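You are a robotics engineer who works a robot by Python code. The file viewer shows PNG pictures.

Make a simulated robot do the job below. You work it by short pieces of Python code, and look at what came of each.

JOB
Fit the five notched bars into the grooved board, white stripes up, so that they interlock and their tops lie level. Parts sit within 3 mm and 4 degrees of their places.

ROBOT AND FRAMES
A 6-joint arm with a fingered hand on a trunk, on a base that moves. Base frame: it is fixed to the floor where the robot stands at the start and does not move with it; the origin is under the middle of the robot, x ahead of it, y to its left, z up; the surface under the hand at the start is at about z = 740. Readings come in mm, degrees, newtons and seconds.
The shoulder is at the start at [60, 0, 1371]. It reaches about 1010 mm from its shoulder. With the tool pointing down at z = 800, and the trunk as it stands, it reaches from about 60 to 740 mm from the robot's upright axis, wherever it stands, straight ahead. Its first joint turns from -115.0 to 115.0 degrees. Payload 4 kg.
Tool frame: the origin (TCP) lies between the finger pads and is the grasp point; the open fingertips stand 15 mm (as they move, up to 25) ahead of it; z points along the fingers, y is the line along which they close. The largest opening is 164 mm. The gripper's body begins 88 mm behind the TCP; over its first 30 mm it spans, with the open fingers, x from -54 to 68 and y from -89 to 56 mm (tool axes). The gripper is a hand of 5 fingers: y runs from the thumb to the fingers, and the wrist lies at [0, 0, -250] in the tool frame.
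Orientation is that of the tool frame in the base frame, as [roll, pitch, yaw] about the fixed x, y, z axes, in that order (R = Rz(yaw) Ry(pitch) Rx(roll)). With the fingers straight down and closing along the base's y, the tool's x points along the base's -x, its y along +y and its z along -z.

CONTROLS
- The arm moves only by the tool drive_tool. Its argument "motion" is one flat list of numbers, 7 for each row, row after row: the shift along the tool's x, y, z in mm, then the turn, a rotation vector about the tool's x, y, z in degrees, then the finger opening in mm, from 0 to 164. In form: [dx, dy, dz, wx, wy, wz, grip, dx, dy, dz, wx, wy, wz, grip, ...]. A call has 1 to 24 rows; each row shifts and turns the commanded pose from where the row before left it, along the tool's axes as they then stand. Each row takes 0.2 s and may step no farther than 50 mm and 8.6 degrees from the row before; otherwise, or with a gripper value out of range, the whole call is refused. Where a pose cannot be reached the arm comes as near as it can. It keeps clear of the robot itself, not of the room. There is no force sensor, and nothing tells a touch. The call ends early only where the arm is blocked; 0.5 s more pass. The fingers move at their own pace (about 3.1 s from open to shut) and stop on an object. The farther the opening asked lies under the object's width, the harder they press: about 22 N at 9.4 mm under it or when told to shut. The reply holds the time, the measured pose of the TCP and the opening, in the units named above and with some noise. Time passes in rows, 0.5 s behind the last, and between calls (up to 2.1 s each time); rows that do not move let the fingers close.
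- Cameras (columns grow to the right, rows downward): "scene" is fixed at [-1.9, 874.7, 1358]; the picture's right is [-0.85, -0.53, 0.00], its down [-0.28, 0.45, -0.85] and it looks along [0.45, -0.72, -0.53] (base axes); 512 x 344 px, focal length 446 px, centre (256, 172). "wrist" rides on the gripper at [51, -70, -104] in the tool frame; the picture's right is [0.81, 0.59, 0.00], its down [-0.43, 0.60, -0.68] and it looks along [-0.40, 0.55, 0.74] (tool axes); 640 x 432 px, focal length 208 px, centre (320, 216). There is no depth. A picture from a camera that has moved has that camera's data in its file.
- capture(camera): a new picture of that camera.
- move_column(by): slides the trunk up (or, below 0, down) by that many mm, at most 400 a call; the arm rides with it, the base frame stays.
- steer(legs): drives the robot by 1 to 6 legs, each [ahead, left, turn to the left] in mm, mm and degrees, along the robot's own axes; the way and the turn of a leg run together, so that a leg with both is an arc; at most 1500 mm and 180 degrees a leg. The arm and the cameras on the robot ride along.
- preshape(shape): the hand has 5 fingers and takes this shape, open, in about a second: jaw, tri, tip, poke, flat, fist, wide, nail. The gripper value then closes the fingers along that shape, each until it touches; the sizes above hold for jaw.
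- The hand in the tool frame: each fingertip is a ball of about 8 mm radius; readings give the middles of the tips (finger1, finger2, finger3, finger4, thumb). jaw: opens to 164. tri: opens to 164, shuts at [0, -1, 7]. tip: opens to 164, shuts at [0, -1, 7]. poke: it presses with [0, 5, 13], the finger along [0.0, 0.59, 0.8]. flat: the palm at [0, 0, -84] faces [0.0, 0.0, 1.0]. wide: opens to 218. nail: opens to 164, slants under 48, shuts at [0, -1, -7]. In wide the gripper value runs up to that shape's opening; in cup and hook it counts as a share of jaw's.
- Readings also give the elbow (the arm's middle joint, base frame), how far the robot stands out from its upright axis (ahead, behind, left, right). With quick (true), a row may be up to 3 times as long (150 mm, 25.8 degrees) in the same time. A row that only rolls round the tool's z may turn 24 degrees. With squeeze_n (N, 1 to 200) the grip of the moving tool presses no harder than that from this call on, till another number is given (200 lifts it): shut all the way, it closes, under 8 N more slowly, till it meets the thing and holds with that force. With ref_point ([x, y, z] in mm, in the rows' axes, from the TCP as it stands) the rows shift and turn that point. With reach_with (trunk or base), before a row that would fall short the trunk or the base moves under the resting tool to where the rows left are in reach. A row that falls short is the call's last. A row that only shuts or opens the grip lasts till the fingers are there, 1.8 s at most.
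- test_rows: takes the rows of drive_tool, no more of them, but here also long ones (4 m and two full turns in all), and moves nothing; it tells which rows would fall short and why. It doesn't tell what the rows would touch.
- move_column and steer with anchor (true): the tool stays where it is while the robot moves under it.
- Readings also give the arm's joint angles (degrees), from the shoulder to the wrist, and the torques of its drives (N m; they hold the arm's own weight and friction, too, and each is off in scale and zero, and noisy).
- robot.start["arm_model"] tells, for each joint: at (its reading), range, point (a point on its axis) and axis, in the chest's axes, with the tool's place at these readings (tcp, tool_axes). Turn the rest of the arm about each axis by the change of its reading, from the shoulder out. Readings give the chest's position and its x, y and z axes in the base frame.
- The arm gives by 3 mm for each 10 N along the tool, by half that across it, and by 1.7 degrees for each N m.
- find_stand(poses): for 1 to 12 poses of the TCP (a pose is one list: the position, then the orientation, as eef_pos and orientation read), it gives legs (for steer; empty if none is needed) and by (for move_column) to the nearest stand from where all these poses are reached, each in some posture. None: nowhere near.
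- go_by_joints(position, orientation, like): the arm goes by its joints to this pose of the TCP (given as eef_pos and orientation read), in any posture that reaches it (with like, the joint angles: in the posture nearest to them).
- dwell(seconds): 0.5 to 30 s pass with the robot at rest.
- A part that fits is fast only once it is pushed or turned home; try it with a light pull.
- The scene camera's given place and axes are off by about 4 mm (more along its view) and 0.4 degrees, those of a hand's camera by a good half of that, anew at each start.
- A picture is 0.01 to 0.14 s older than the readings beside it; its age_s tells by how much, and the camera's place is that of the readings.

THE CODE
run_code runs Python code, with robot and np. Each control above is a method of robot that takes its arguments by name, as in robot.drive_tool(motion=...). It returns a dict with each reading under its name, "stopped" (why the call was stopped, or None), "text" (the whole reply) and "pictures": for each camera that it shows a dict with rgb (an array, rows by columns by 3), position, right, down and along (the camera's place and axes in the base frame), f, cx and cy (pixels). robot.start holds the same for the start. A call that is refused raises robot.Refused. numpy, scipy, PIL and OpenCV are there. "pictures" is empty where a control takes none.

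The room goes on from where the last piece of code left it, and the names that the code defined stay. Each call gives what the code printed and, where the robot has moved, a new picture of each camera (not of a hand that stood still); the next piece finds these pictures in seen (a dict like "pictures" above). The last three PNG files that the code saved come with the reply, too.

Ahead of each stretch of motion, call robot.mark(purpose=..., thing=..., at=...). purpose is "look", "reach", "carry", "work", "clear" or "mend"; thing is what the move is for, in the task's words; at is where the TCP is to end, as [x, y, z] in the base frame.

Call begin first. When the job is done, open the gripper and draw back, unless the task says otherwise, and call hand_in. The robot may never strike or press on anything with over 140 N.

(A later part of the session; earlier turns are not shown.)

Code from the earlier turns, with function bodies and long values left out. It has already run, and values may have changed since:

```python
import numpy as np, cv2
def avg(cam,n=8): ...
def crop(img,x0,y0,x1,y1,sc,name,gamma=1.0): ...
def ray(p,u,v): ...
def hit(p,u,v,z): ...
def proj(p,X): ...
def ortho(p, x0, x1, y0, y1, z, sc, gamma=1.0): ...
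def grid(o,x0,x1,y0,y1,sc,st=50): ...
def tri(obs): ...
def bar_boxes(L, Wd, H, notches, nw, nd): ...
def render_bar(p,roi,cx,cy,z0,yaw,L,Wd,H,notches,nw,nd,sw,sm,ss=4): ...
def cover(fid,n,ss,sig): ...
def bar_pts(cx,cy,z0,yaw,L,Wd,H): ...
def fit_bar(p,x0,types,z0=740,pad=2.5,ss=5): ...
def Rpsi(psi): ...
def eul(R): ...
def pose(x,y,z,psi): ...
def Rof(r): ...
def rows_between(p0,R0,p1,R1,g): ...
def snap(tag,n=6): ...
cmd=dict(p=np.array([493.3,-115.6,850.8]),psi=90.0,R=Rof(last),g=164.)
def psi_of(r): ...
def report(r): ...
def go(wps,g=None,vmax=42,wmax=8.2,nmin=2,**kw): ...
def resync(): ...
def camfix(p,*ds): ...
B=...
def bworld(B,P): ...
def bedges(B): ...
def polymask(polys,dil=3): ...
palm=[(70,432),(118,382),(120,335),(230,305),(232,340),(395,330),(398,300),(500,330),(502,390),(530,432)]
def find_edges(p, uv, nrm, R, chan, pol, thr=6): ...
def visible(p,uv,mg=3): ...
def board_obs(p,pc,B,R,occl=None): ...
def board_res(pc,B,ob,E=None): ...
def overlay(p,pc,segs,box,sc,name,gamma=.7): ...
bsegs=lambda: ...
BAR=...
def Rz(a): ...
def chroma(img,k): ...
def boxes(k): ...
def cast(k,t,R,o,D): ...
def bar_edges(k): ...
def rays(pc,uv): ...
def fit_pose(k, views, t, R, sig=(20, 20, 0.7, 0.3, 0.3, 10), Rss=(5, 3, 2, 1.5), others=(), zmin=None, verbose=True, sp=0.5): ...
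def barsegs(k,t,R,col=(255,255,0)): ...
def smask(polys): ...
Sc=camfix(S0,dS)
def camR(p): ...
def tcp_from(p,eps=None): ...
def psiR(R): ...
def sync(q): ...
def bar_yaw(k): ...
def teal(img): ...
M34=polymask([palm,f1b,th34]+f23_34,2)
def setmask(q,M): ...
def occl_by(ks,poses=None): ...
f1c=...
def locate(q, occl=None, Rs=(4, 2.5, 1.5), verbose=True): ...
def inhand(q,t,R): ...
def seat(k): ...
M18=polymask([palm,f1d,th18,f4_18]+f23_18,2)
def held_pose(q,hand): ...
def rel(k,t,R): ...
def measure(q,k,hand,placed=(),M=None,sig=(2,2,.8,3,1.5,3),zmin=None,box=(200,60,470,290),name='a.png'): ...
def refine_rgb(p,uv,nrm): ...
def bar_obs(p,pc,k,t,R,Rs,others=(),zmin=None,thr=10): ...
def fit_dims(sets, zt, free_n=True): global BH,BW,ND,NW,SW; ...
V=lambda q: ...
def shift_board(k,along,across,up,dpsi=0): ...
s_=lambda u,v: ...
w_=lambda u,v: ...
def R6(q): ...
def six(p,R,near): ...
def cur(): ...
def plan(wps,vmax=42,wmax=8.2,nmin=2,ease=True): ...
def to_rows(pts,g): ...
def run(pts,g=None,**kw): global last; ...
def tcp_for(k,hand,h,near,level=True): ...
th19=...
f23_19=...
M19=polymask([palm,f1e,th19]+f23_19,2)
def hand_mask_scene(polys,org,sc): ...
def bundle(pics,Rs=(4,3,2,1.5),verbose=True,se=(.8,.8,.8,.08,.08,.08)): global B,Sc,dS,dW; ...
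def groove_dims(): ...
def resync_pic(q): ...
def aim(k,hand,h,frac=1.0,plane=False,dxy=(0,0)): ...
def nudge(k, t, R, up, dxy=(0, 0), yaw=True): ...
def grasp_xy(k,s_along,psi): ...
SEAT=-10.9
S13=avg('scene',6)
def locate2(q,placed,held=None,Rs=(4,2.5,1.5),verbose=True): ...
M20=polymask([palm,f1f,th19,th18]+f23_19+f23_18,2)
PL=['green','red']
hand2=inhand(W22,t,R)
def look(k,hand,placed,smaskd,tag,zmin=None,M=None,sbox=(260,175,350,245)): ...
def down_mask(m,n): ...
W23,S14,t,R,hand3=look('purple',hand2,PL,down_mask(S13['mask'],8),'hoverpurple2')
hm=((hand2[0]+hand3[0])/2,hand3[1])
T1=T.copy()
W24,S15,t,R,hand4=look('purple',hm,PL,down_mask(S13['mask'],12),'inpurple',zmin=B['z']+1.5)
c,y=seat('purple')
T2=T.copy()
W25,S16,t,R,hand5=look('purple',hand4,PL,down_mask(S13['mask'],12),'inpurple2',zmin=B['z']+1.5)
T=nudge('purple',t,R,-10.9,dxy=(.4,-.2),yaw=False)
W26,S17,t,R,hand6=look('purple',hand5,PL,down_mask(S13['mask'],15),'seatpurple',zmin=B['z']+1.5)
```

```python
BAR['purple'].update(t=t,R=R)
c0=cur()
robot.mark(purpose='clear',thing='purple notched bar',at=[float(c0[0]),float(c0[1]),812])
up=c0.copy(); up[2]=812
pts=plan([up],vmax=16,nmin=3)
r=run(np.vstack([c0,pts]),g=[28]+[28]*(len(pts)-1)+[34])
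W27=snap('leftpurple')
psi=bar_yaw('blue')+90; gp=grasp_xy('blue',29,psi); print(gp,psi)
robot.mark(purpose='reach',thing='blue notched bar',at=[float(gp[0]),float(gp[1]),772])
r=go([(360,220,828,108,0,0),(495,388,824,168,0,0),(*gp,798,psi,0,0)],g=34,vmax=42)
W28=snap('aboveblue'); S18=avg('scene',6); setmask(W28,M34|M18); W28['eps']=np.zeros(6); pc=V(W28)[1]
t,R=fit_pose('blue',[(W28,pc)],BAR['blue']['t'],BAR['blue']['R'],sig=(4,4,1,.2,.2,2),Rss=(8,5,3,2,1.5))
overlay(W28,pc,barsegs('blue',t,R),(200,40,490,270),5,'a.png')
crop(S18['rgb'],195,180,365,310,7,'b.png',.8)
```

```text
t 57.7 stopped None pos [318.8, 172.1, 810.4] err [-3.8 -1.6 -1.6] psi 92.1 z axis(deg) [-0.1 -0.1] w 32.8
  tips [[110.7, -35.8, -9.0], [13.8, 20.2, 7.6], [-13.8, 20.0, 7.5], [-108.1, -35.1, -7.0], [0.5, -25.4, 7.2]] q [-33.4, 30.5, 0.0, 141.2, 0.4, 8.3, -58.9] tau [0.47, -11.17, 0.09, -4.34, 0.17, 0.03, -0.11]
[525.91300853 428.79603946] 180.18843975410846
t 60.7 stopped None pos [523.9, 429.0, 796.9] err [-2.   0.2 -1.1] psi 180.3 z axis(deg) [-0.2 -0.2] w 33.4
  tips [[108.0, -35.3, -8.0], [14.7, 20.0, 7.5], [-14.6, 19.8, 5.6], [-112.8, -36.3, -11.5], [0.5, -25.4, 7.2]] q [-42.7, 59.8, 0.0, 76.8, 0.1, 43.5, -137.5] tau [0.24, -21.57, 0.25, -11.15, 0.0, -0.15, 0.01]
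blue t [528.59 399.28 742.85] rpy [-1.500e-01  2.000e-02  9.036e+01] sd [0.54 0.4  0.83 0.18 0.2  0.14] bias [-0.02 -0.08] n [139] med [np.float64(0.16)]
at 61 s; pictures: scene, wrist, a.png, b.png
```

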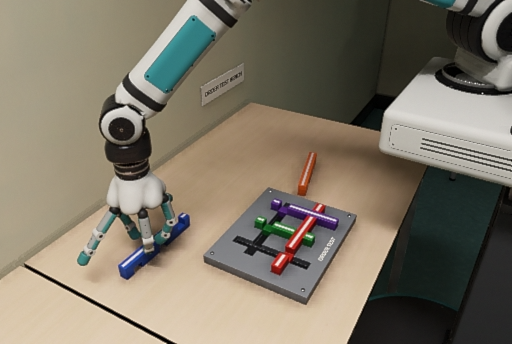

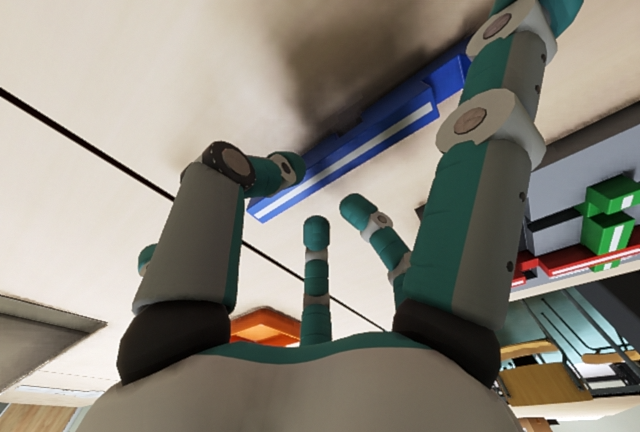

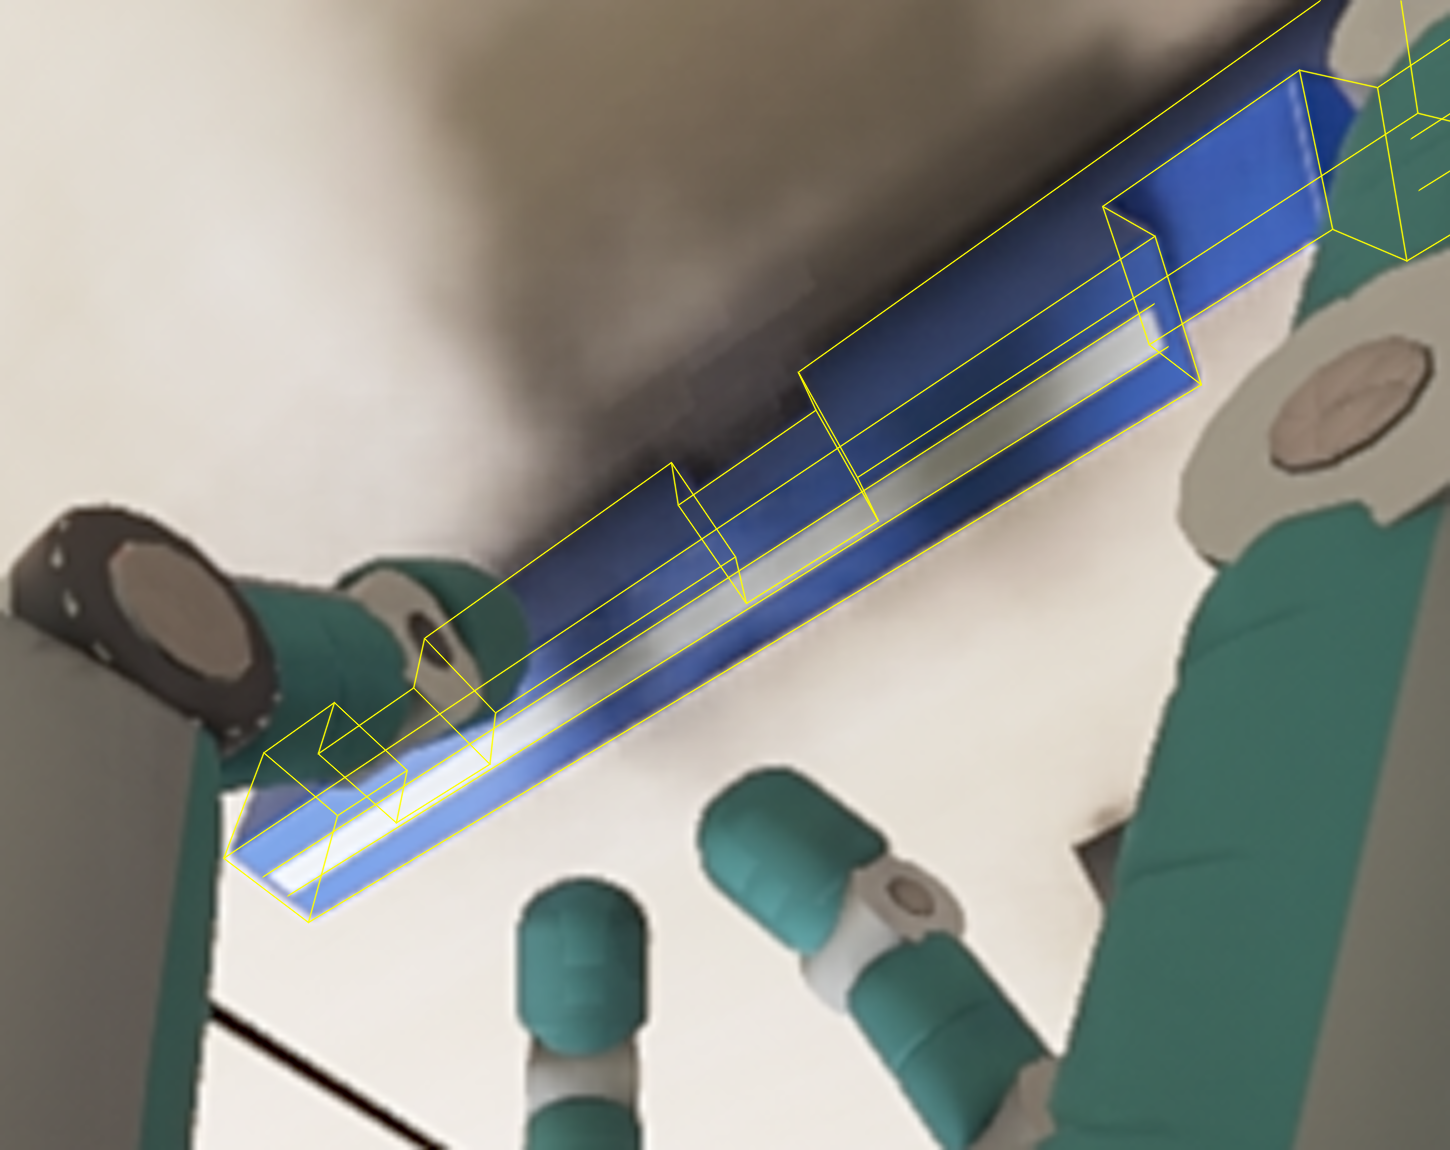

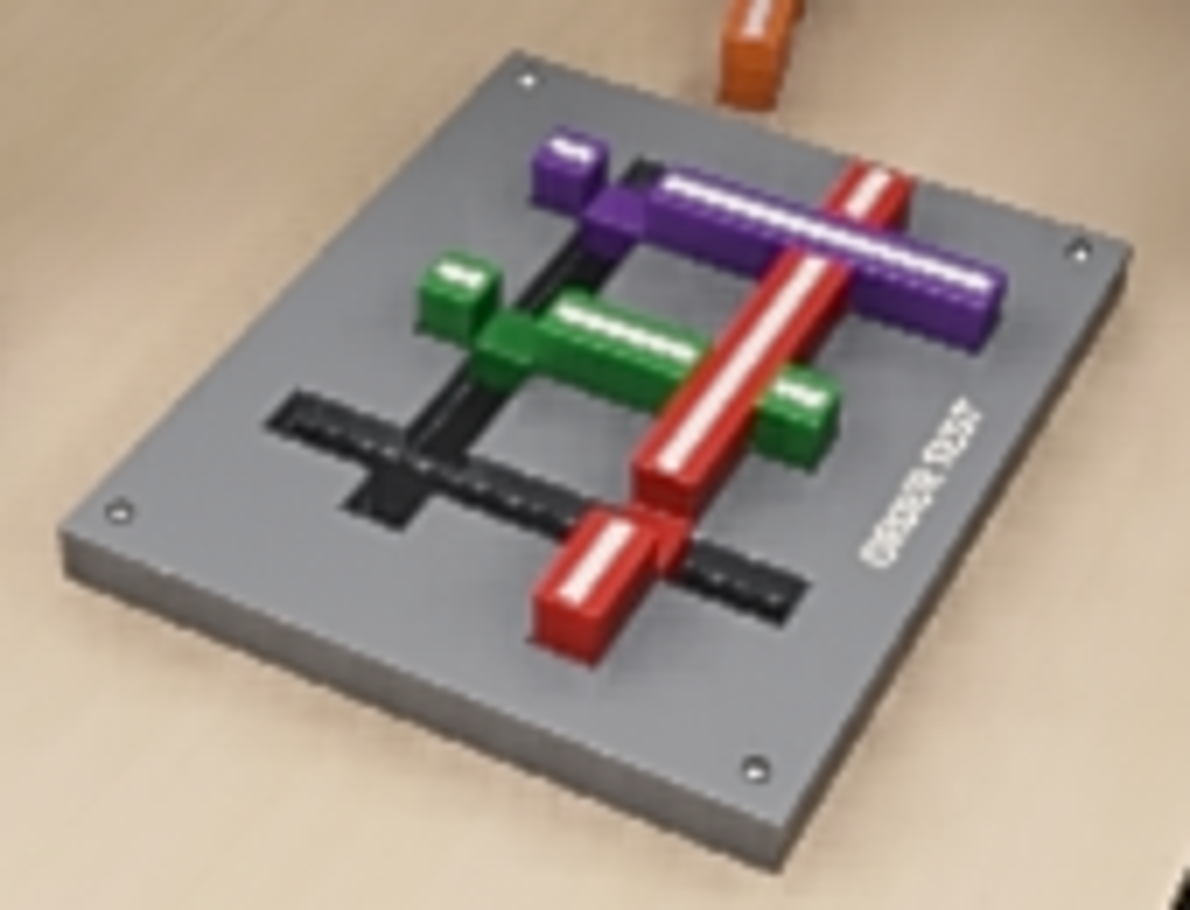

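```python
BAR['blue'].update(t=t,R=R)
PL=['green','red','purple']
S18['mask']=np.zeros((344,512),bool); setmask(W27,M34|M18); W27['eps']=np.zeros(6); locate2(W27,[],None) if 0 else locate(W27,occl_by(PL))
def refit(views,ks):
    for k_ in ks:
        c,y=seat(k_); a_,b_=fit_pose(k_,views,c+[0,0,SEAT],Rz(y),sig=(1,1,1.5,.3,.3,.7),Rss=(2.5,2,1.5),others=[j for j in ks if j!=k_],zmin=B['z']+1.5); rel(k_,a_,b_); BAR[k_].update(t=a_,R=b_)
refit([(S18,Sc),V(W27)],PL)
cmd['p']=tcp_from(W28)[0]; print(cmd['p'])
psi=bar_yaw('blue')+90; gp=grasp_xy('blue',29,psi); zt=742.5
pts=plan([(gp[0],gp[1],790,psi,0,0),(*gp,zt+29.3,psi,0,0)],vmax=12,nmin=3)
r=run(np.vstack([pts,pts[-1:],pts[-1:]]),g=[34]*(len(pts)+1)+[0])
W29=snap('gripblue'); setmask(W29,M19|polymask([f1c],2)); W29['eps']=np.zeros(6); pc=V(W29)[1]
t,R=fit_pose('blue',[(W29,pc)],BAR['blue']['t'],BAR['blue']['R'],sig=(1.5,3,1,3,.5,2)); hand=inhand(W29,t,R)
overlay(W29,pc,barsegs('blue',t,R),(200,40,490,270),5,'a.png')
```

```text
locate leftpurple n 68 med 0.12 eps [ 0.14  0.63 -0.42 -0.04  0.02 -0.01] sd [0.28 0.3  0.25 0.06 0.07 0.07]
green t [320.65 243.85 750.4 ] rpy [-0.03  0.    2.19] sd [0.24 0.25 0.22 0.29 0.23 0.3 ] bias [-0.1   0.13 -0.18  0.06] n [70, 34] med [np.float64(0.1), np.float64(0.11)]
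green vs place: along/across/up [ -0.11  -0.05 -11.  ] roll/pitch/yaw [-0.03  0.   -0.11] ends [array([ -0.11,   0.07, -11.  ]), array([ -0.11,  -0.18, -11.01])]
red t [285.37 240.29 750.96] rpy [  0.11  -0.1  -87.69] sd [0.36 0.2  0.58 0.29 0.25 0.09] bias [-0.13  0.19 -0.23 -0.12] n [98, 138] med [np.float64(0.15), np.float64(0.1)]
red vs place: along/across/up [  0.02  -0.51 -10.44] roll/pitch/yaw [ 0.11 -0.1   0.  ] ends [array([  0.02,  -0.52, -10.64]), array([  0.02,  -0.5 , -10.24])]
purple t [311.92 171.   750.38] rpy [0.01 0.04 2.17] sd [0.13 0.19 0.21 0.29 0.19 0.13] bias [-0.16  0.17 -0.1  -0.15] n [93, 141] med [np.float64(0.08), np.float64(0.08)]
purple vs place: along/across/up [ -0.83  -0.46 -11.02] roll/pitch/yaw [ 0.01  0.04 -0.13] ends [array([ -0.83,  -0.29, -10.97]), array([ -0.83,  -0.64, -11.06])]
[525.70018396 428.97291011 797.31698964]
t 62.9 stopped None pos [524.0, 428.3, 770.1] err [-2.2  0.  -1.7] psi 180.0 z axis(deg) [-0.1 -0.1] w 18.8
  tips [[107.4, -35.3, -6.1], [7.1, 13.2, 5.6], [-7.8, 12.6, 6.2], [-108.6, -35.2, -8.2], [-0.1, -17.2, 6.5]] q [-42.6, 62.6, 0.0, 75.9, 0.1, 41.5, -137.5] tau [0.39, -21.32, 0.03, -11.51, 0.01, -0.17, -0.08]
blue t [529.22 399.71 742.59] rpy [-1.970e+00 -3.000e-02  9.114e+01] sd [0.3  0.45 0.62 0.72 0.38 0.27] bias [-0.08  0.02] n [153] med [np.float64(0.08)]
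in hand [28.15 -4.14 28.54] [177.93   0.2  178.88]
at 63 s; pictures: scene, wrist, a.png
```

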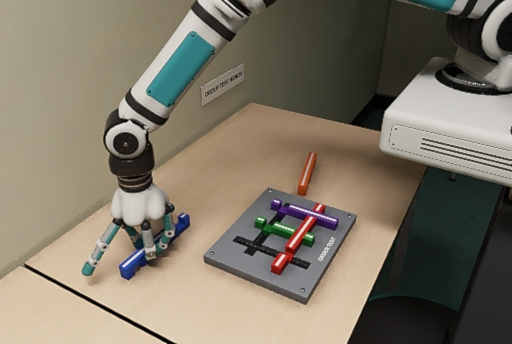

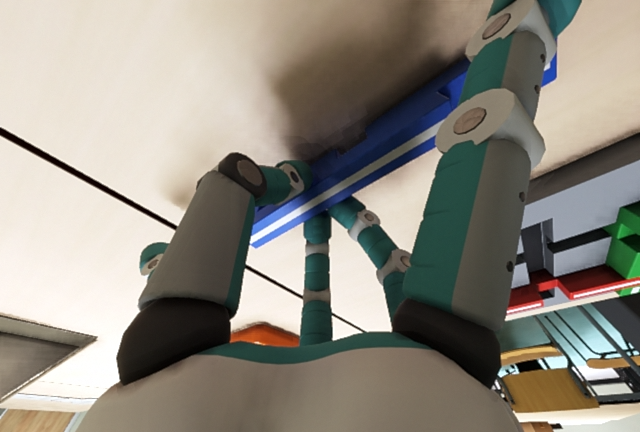

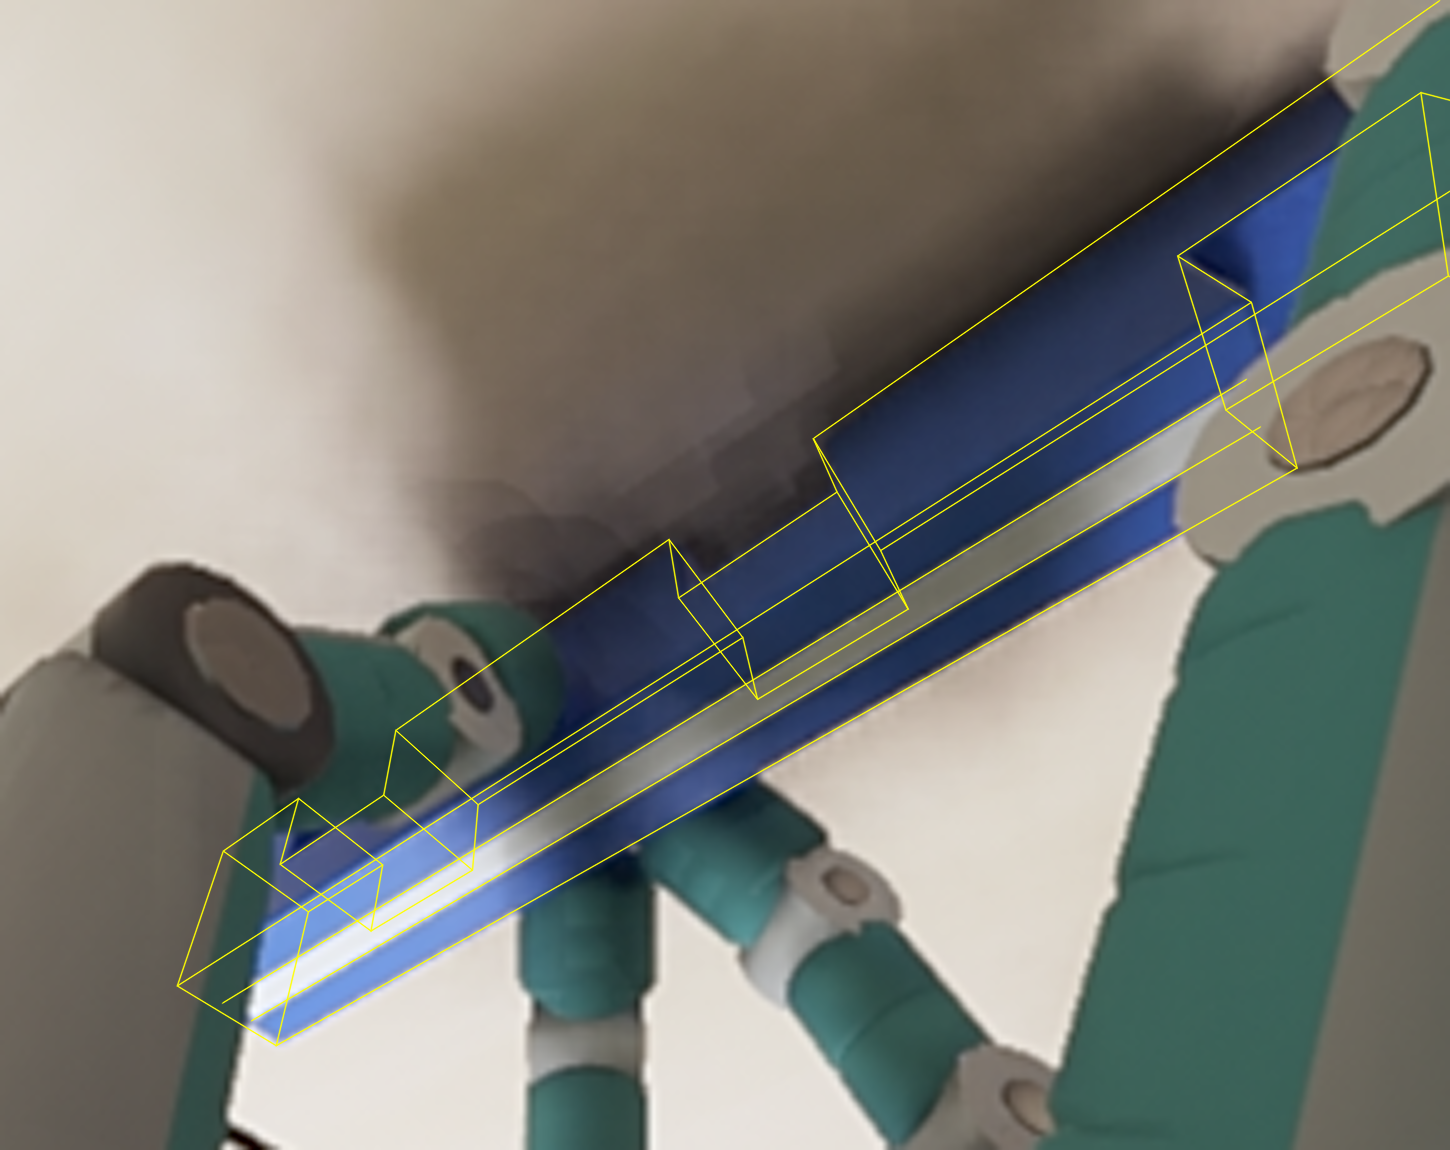

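```python
T=tcp_for('blue',hand,26,2)
robot.mark(purpose='carry',thing='blue notched bar',at=[float(T[0]),float(T[1]),float(T[2]-37)])
p=cmd['p']; ps=cmd['psi']
r=go([(p[0],p[1]-1,792,ps,0,0),(p[0]-4,p[1]-6,818,ps-2,0,0),(p[0]-16,p[1]-22,832,ps-14,0,0)],vmax=22)
W30=snap('liftblue'); setmask(W30,M19|M20); W30['eps']=np.zeros(6); pc=V(W30)[1]
t,R=fit_pose('blue',[(W30,pc)],*held_pose(W30,hand),sig=(1,2,.7,4,4,2),Rss=(8,5,3,2,1.5)); hand2=inhand(W30,t,R)
overlay(W30,pc,barsegs('blue',t,R),(200,40,490,270),5,'a.png')
assert np.linalg.norm(hand2[0]-hand[0])<5
T=tcp_for('blue',hand2,26,2); print(T.round(2))
c0=cur(); mid=(c0+T)/2; mid[2]=840
pre=T+(c0-T)*.08; pre[2]=T[2]+12
pts=plan([mid,pre,T],wmax=8.4); print(len(pts))
r=run(pts)
W31=snap('hoverblue'); S19=avg('scene',6)
crop(S19['rgb'],220,160,340,280,9,'b.png',.8)
```

```text
t 64.4 stopped None pos [507.5, 405.5, 833.8] err [-2.7 -0.8  1.8] psi 166.5 z axis(deg) [0.02 0.1 ] w 19.6
  tips [[96.7, -31.2, 1.9], [7.1, 13.2, 5.6], [-7.5, 12.5, 4.4], [-89.9, -28.9, 4.6], [-0.1, -17.2, 6.5]] q [-42.1, 51.8, 0.0, 86.3, 0.2, 41.6, -124.5] tau [0.75, -20.43, 0.34, -10.89, -0.04, 0.0, -0.09]
blue t [504.07 377.58 803.79] rpy [ 0.7  -1.51 77.28] sd [0.14 0.25 0.39 0.26 0.32 0.21] bias [ 0.12 -0.12] n [271] med [np.float64(0.09)]
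in hand [28.09 -1.91 28.76] [-179.12    1.36  179.15]
[359.16 209.67 815.46   1.45   0.9    1.35]
22
t 69.3 stopped None pos [356.4, 207.8, 814.5] err [-2.8 -1.9 -1. ] psi 1.52 z axis(deg) [-0.74  1.38] w 19.2
  tips [[98.0, -30.6, 1.8], [9.1, 12.0, 5.6], [-9.0, 11.7, 5.3], [-89.4, -29.7, 5.0], [-0.3, -17.9, 6.0]] q [-33.9, 32.9, 0.0, 133.0, 6.4, 14.0, 26.1] tau [0.58, -13.16, 0.05, -5.18, -0.02, 0.04, -0.07]
at 69 s; pictures: scene, wrist, a.png, b.png
```

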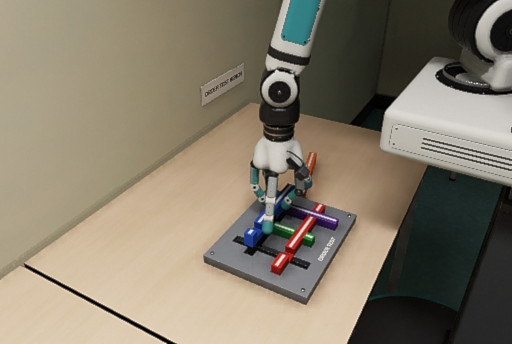

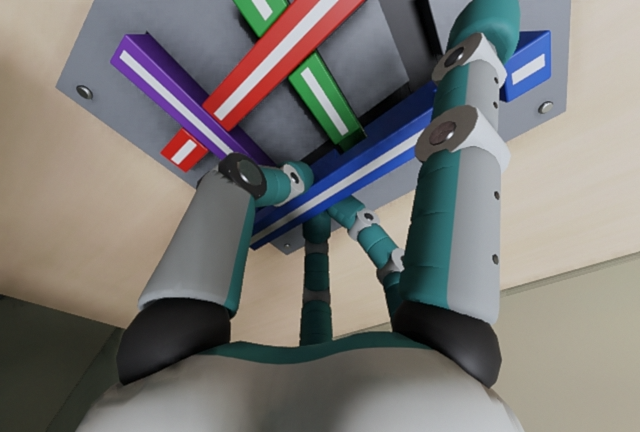

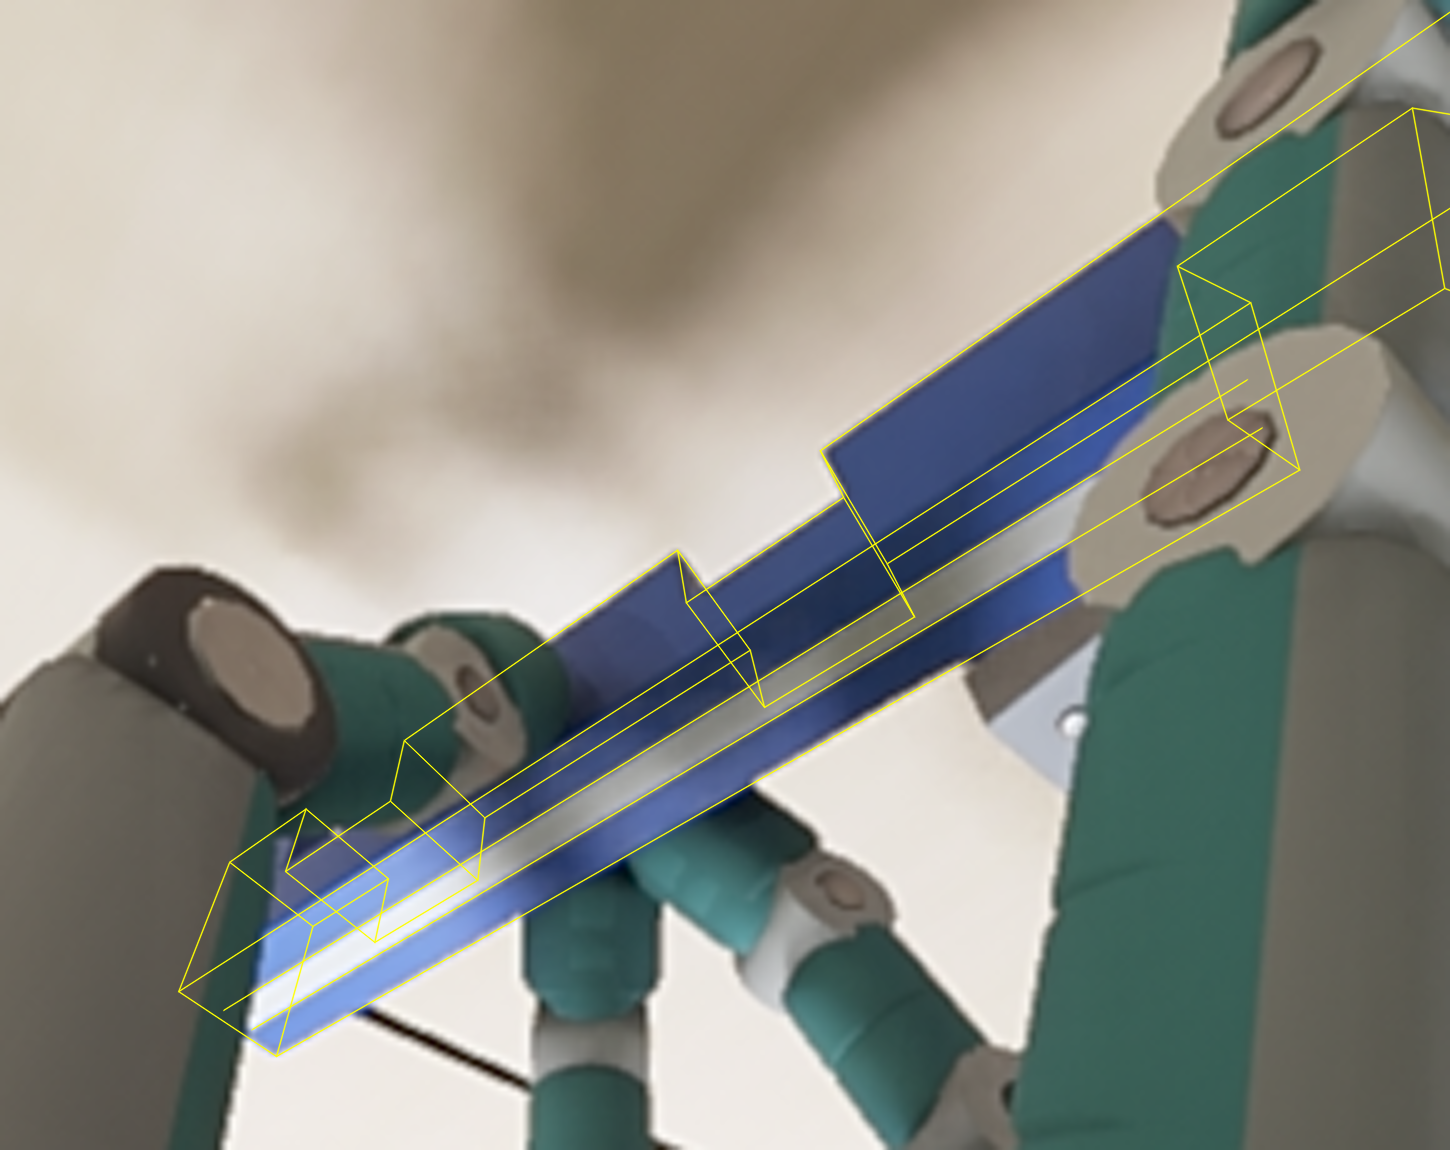

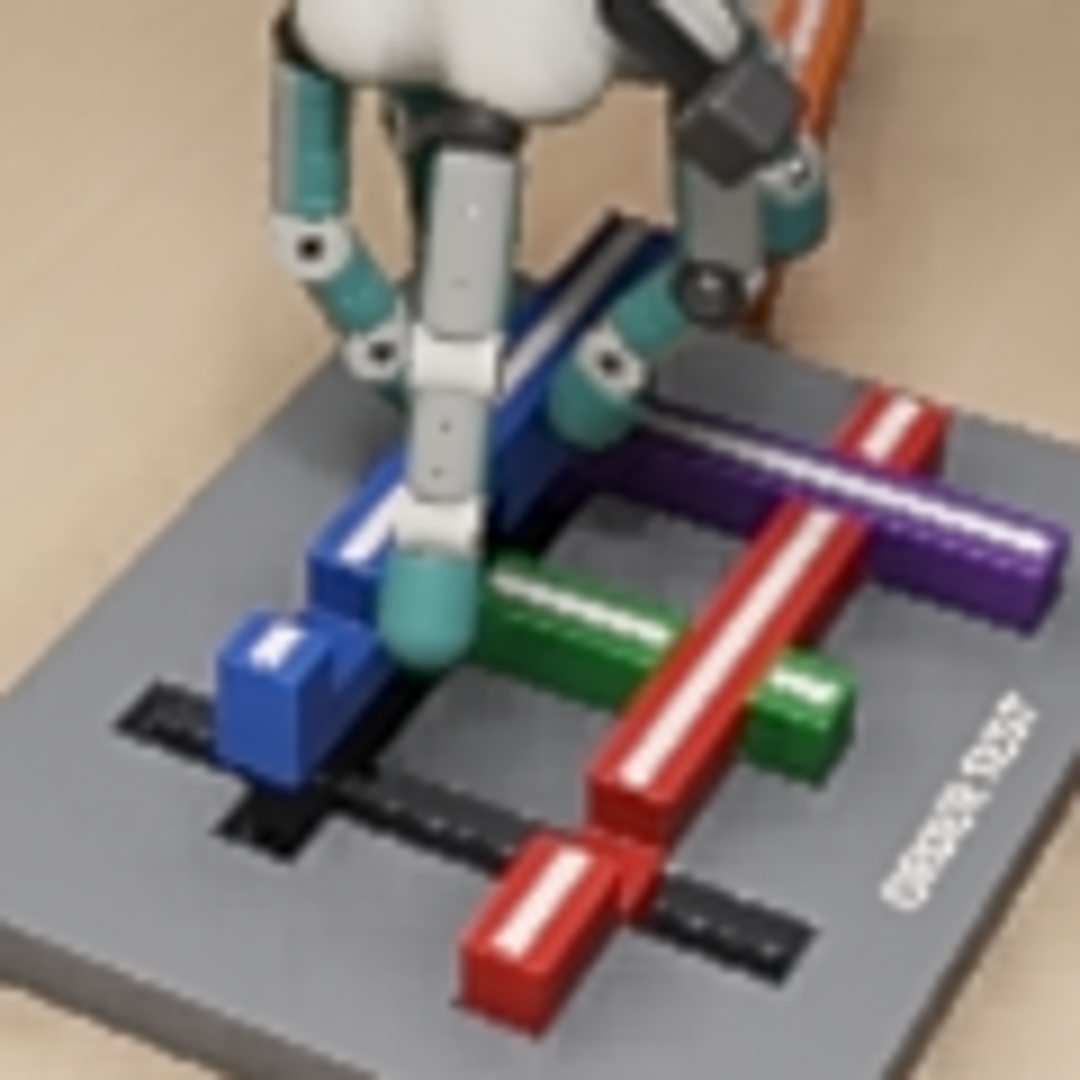

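```python
f1g=[(391,305),(402,275),(408,215),(420,165),(413,148),(430,118),(435,85),(429,70),(444,45),(455,15),(472,0),(518,0),(521,30),(514,55),(505,80),(499,125),(511,155),(504,178),(501,320),(498,332)]
M21=polymask([palm,f1g,th19]+f23_19,2)
setmask(W31,M21); W31['eps']=np.zeros(6)
pc=locate2(W31,PL,('blue',*held_pose(W31,hand2)))
S19['mask']=hand_mask_scene([[(265,0),(830,0),(835,250),(740,335),(690,340),(650,410),(590,455),(540,420),(560,350),(620,280),(665,240),(660,100),(530,130),(520,330),(505,400),(490,600),(470,665),(410,680),(370,620),(390,500),(395,410),(340,380),(265,250)]],(220,160),9)
t,R=fit_pose('blue',[V(W31)],*held_pose(W31,hand2),sig=(2,2,1,3,3,2),Rss=(8,5,3,2,1.5)); rel('blue',t,R); inhand(W31,t,R)
t,R=fit_pose('blue',[V(W31),(S19,Sc)],t,R,sig=(2,2,1.5,3,3,2),Rss=(2.5,2,1.5),others=PL); rel('blue',t,R); hand3=inhand(W31,t,R)
overlay(W31,pc,barsegs('blue',t,R)+[(a,b,(0,255,255)) for a,b in bsegs()]+sum([barsegs(k_,BAR[k_]['t'],BAR[k_]['R'],(0,255,0)) for k_ in PL],[]),(90,0,580,270),3,'a.png')
overlay(S19,Sc,barsegs('blue',t,R),(230,175,310,260),12,'b.png')
```

```text
locate hoverblue [(133, np.float64(0.15)), (516, np.float64(0.31))] eps [ 1.23 -0.38 -0.28 -0.    0.05 -0.03] sd [0.11 0.15 0.1  0.06 0.03 0.03]
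blue t [354.06 238.81 785.21] rpy [ -0.21  -0.73 -87.65] sd [0.16 0.26 0.47 0.26 0.37 0.22] bias [-0.19 -0.02] n [277] med [np.float64(0.1)]
blue vs place: along/across/up [-0.53 -2.   23.81] roll/pitch/yaw [-0.21 -0.73  0.04] ends [array([-0.53, -2.08, 22.6 ]), array([-0.54, -1.93, 25.02])]
in hand [28.16 -2.73 29.78] [-179.45    2.06  179.22]
blue t [354.16 238.9  785.  ] rpy [ -0.24  -0.67 -87.61] sd [0.14 0.22 0.38 0.25 0.31 0.19] bias [-0.22 -0.01 -0.07  0.11] n [278, 73] med [np.float64(0.1), np.float64(0.11)]
blue vs place: along/across/up [-0.62 -1.9  23.6 ] roll/pitch/yaw [-0.24 -0.67  0.08] ends [array([-0.61, -2.03, 22.5 ]), array([-0.63, -1.77, 24.7 ])]
in hand [28.24 -2.62 29.99] [-179.49    2.    179.18]
at 69 s; pictures: a.png, b.png
```

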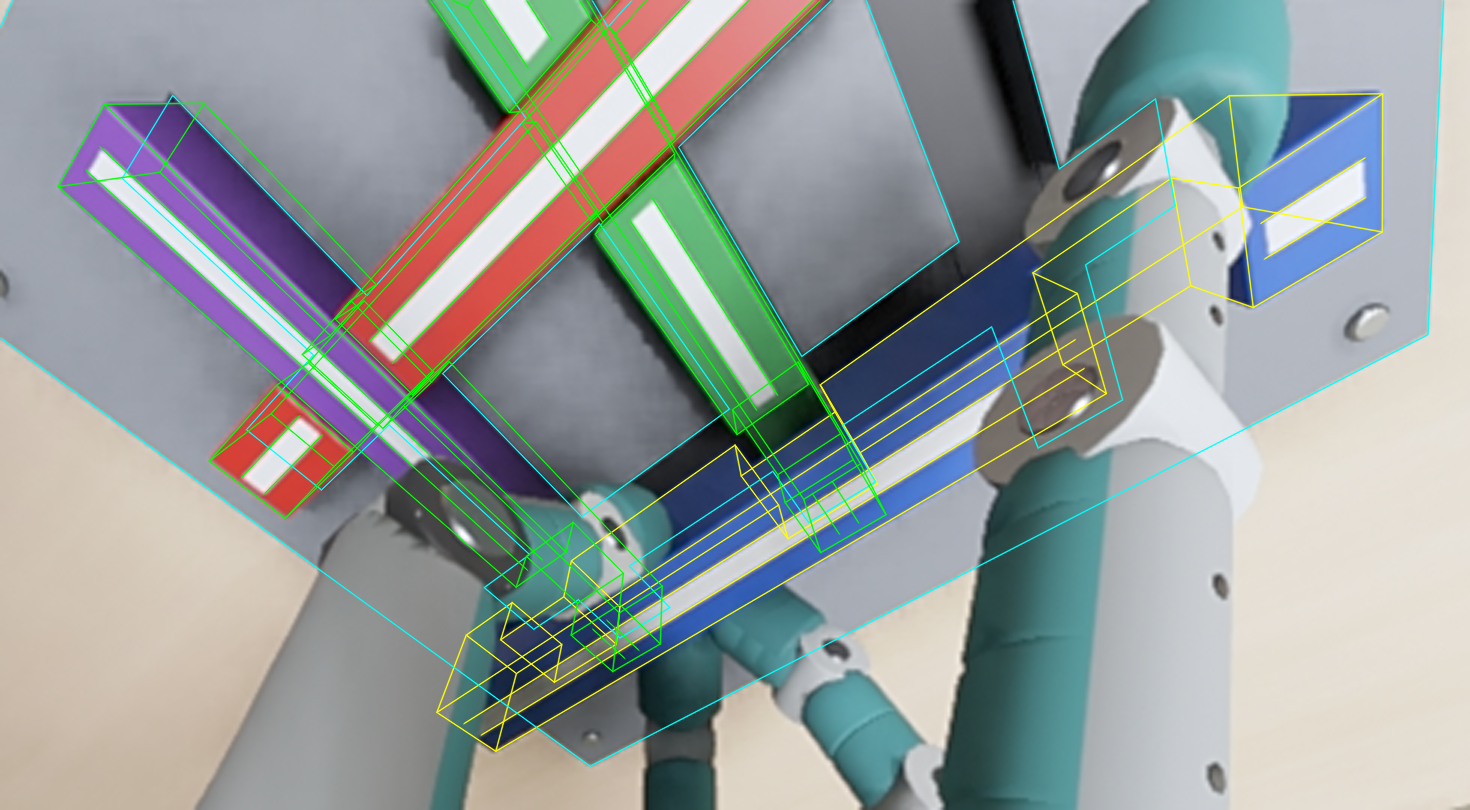

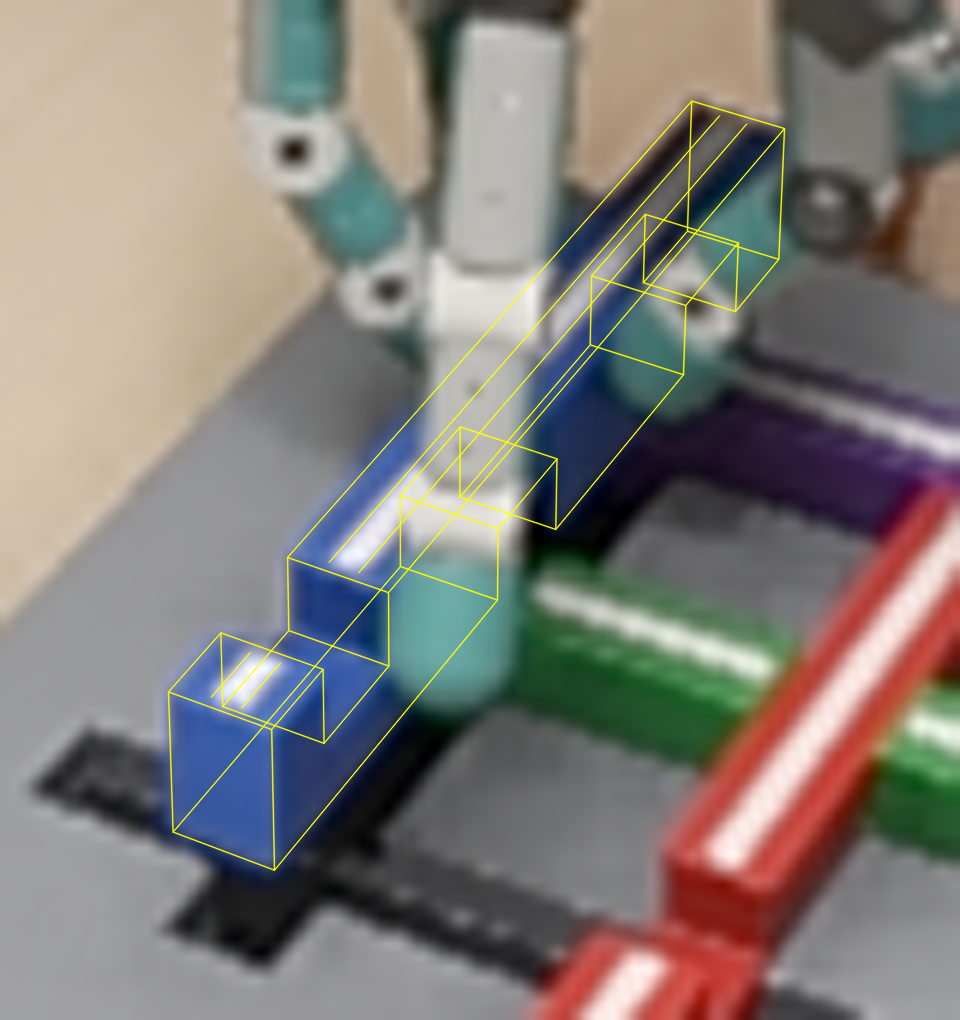

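```python
resync_pic(W31)
T=nudge('blue',t,R,6,dxy=(.25,-.3)); T1=T.copy(); T1[2]+=14
r=go([T1,T],vmax=6)
W32,S20,t,R,hand4=look('blue',hand3,PL,down_mask(S19['mask'],7),'hoverblue2',M=M21,sbox=(230,185,310,265))
```

```text
seen pose [3.5796e+02 2.1007e+02 8.1430e+02 1.5500e+00 7.8000e-01 1.3200e+00] commanded [357.96 210.07 814.3    1.45   0.9    1.35]
nudge [  1.59  -0.81 -17.6   -0.08   0.     0.  ]
t 70.7 stopped None pos [359.8, 207.3, 796.3] err [ 0.2 -2.  -0.4] psi 1.62 z axis(deg) [-0.83  1.18] w 19.3
  tips [[98.0, -30.6, 1.8], [9.1, 12.0, 5.6], [-9.0, 11.7, 5.3], [-89.4, -29.7, 5.0], [-0.3, -17.9, 6.0]] q [-33.6, 36.0, 0.0, 131.9, 7.4, 12.1, 24.8] tau [0.58, -13.84, 0.18, -4.64, 0.19, -0.1, -0.08]
locate hoverblue2 [(114, np.float64(0.15)), (540, np.float64(0.34))] eps [ 1.12  0.7  -1.12 -0.01  0.09 -0.08] sd [0.09 0.12 0.08 0.06 0.03 0.03]
blue t [355.9  237.62 768.51] rpy [  0.15  -0.56 -87.16] sd [0.13 0.17 0.27 0.24 0.24 0.15] bias [-0.23 -0.03 -0.17  0.1 ] n [280, 68] med [np.float64(0.11), np.float64(0.19)]
blue vs place: along/across/up [ 0.73 -0.21  7.11] roll/pitch/yaw [ 0.15 -0.56  0.54] ends [array([ 0.74, -1.1 ,  6.2 ]), array([0.72, 0.68, 8.03])]
in hand [28.06 -2.71 29.76] [-179.11    1.84  178.88]
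seen pose [3.5985e+02 2.0902e+02 7.9760e+02 1.7000e+00 7.6000e-01 1.2700e+00] commanded [359.85 209.02 797.6    1.37   0.9    1.35]
at 71 s; pictures: scene, wrist, a.png, b.png
```

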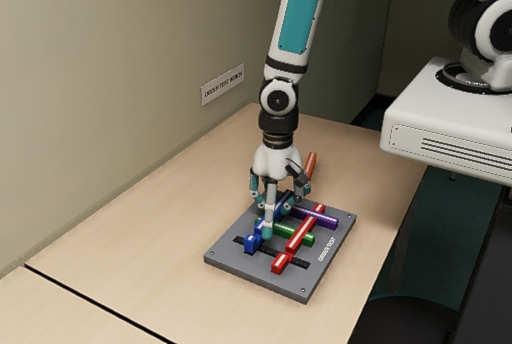

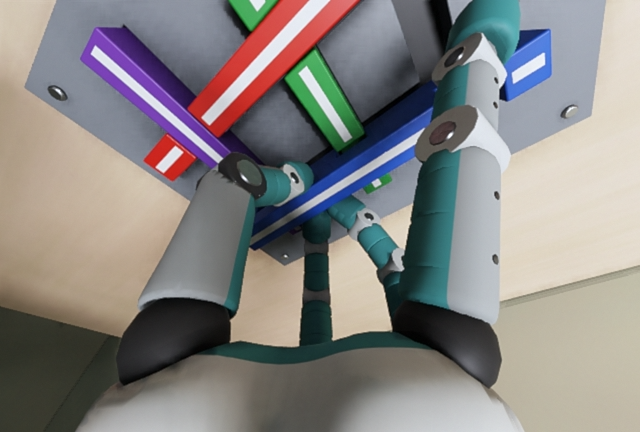

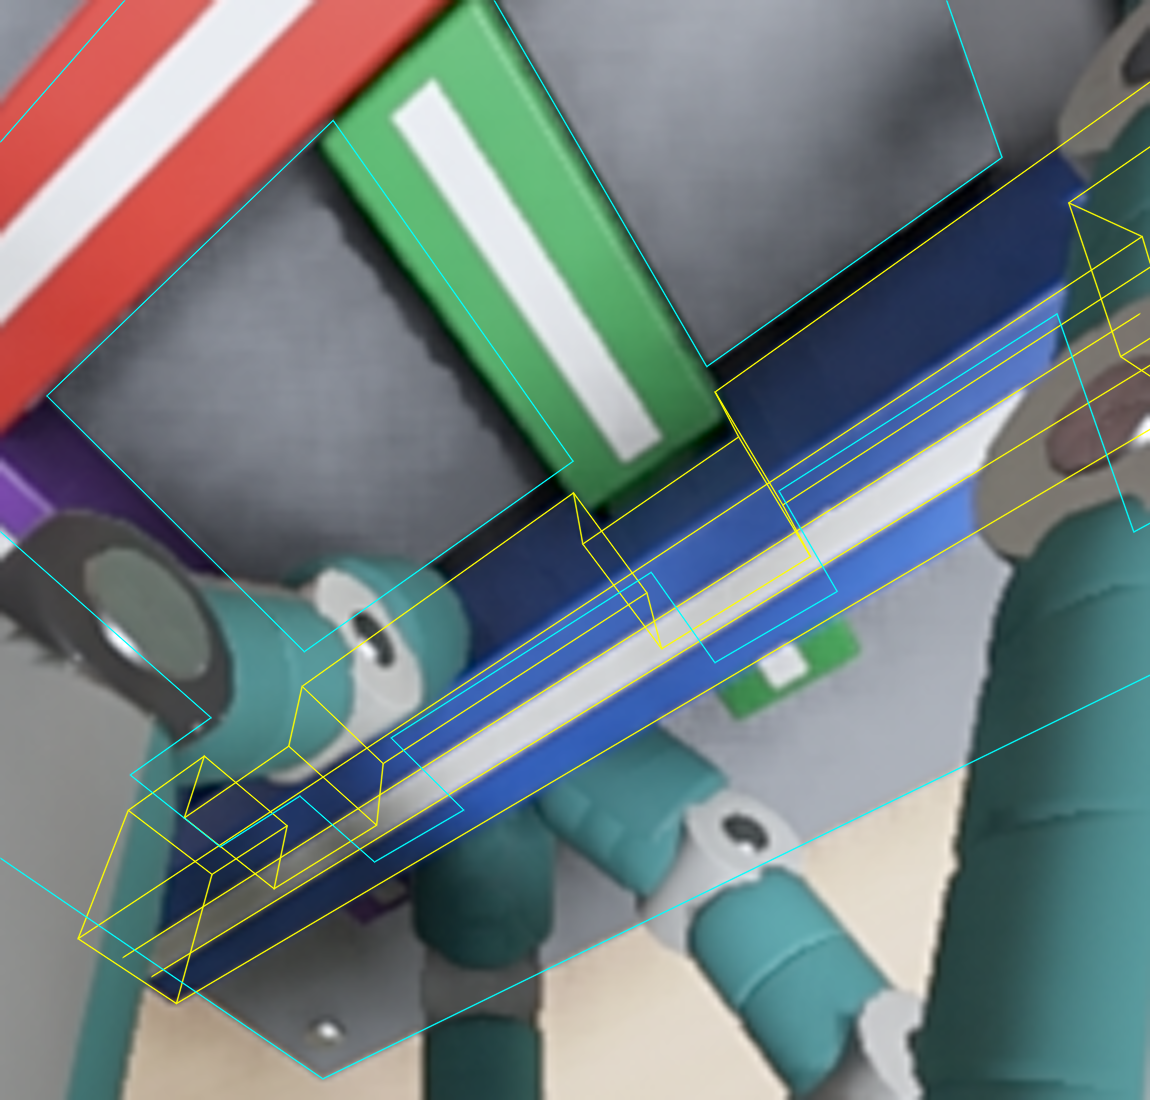

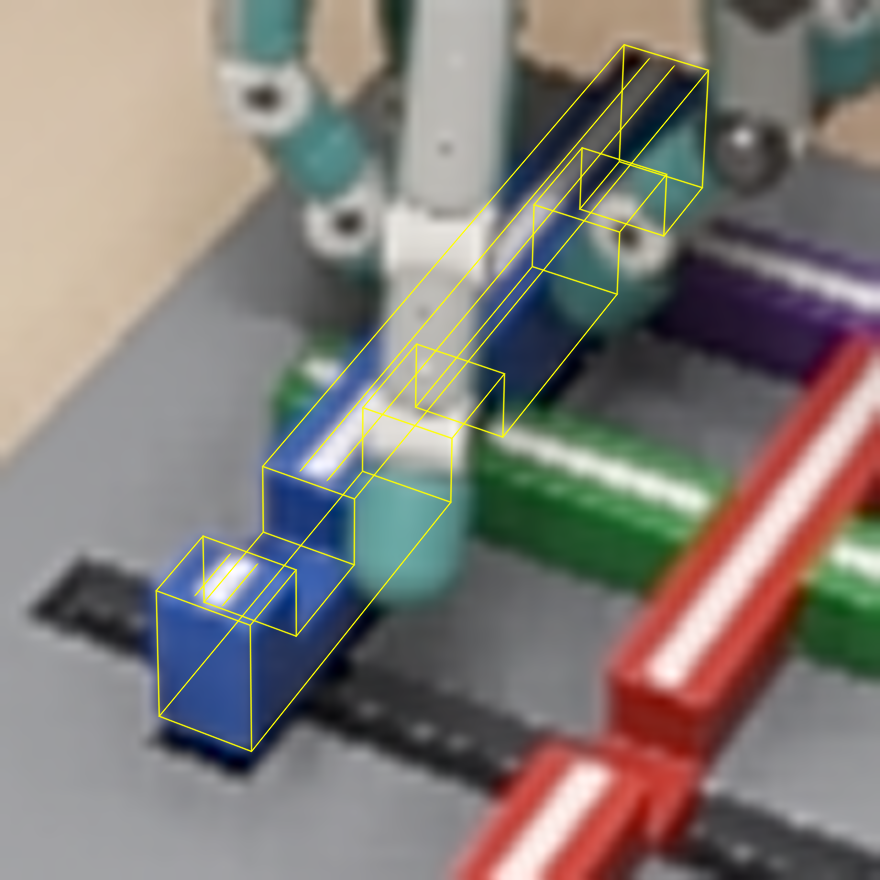

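```python
T=nudge('blue',t,R,-4.5,dxy=(.2,-.2)); T1=T.copy(); T1[2]+=9.5
r=go([T1,T],vmax=3)
W33,S21,t,R,hand5=look('blue',hand4,PL,down_mask(S19['mask'],12),'inblue',M=M21,sbox=(230,185,310,265),zmin=B['z']+1.5)
```

```text
nudge [ -0.28   0.5  -11.61  -0.54   0.     0.  ]
t 72.0 stopped None pos [358.2, 208.0, 787.7] err [-1.4 -1.5  1.7] psi 1.13 z axis(deg) [-1.03  1.48] w 19.5
  tips [[98.0, -30.6, 1.8], [9.1, 12.0, 5.6], [-9.0, 11.7, 5.3], [-89.4, -29.7, 5.0], [-0.2, -16.6, 6.5]] q [-33.5, 37.6, 0.0, 131.5, 10.3, 10.9, 22.3] tau [-0.74, -13.01, 0.34, -1.99, 0.05, 0.47, 0.02]
locate inblue [(68, np.float64(0.26)), (565, np.float64(0.31))] eps [ 0.88 -0.62 -0.92 -0.07  0.05 -0.18] sd [0.1  0.12 0.08 0.06 0.04 0.03]
blue t [355.21 237.64 759.19] rpy [  0.19  -1.5  -87.46] sd [0.29 0.36 0.48 0.54 0.39 0.24] bias [-0.11 -0.04 -0.09  0.1 ] n [207, 50] med [np.float64(0.09), np.float64(0.15)]
blue vs place: along/across/up [ 0.68 -0.9  -2.21] roll/pitch/yaw [ 0.19 -1.5   0.24] ends [array([ 0.72, -1.3 , -4.68]), array([ 0.65, -0.51,  0.27])]
in hand [27.31 -2.61 30.01] [-178.87    3.05  178.71]
seen pose [358.92 209.61 788.42   1.22   0.98   1.53] commanded [358.92 209.61 788.42   0.83   0.9    1.35]
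at 72 s; pictures: scene, wrist, a.png, b.png
```

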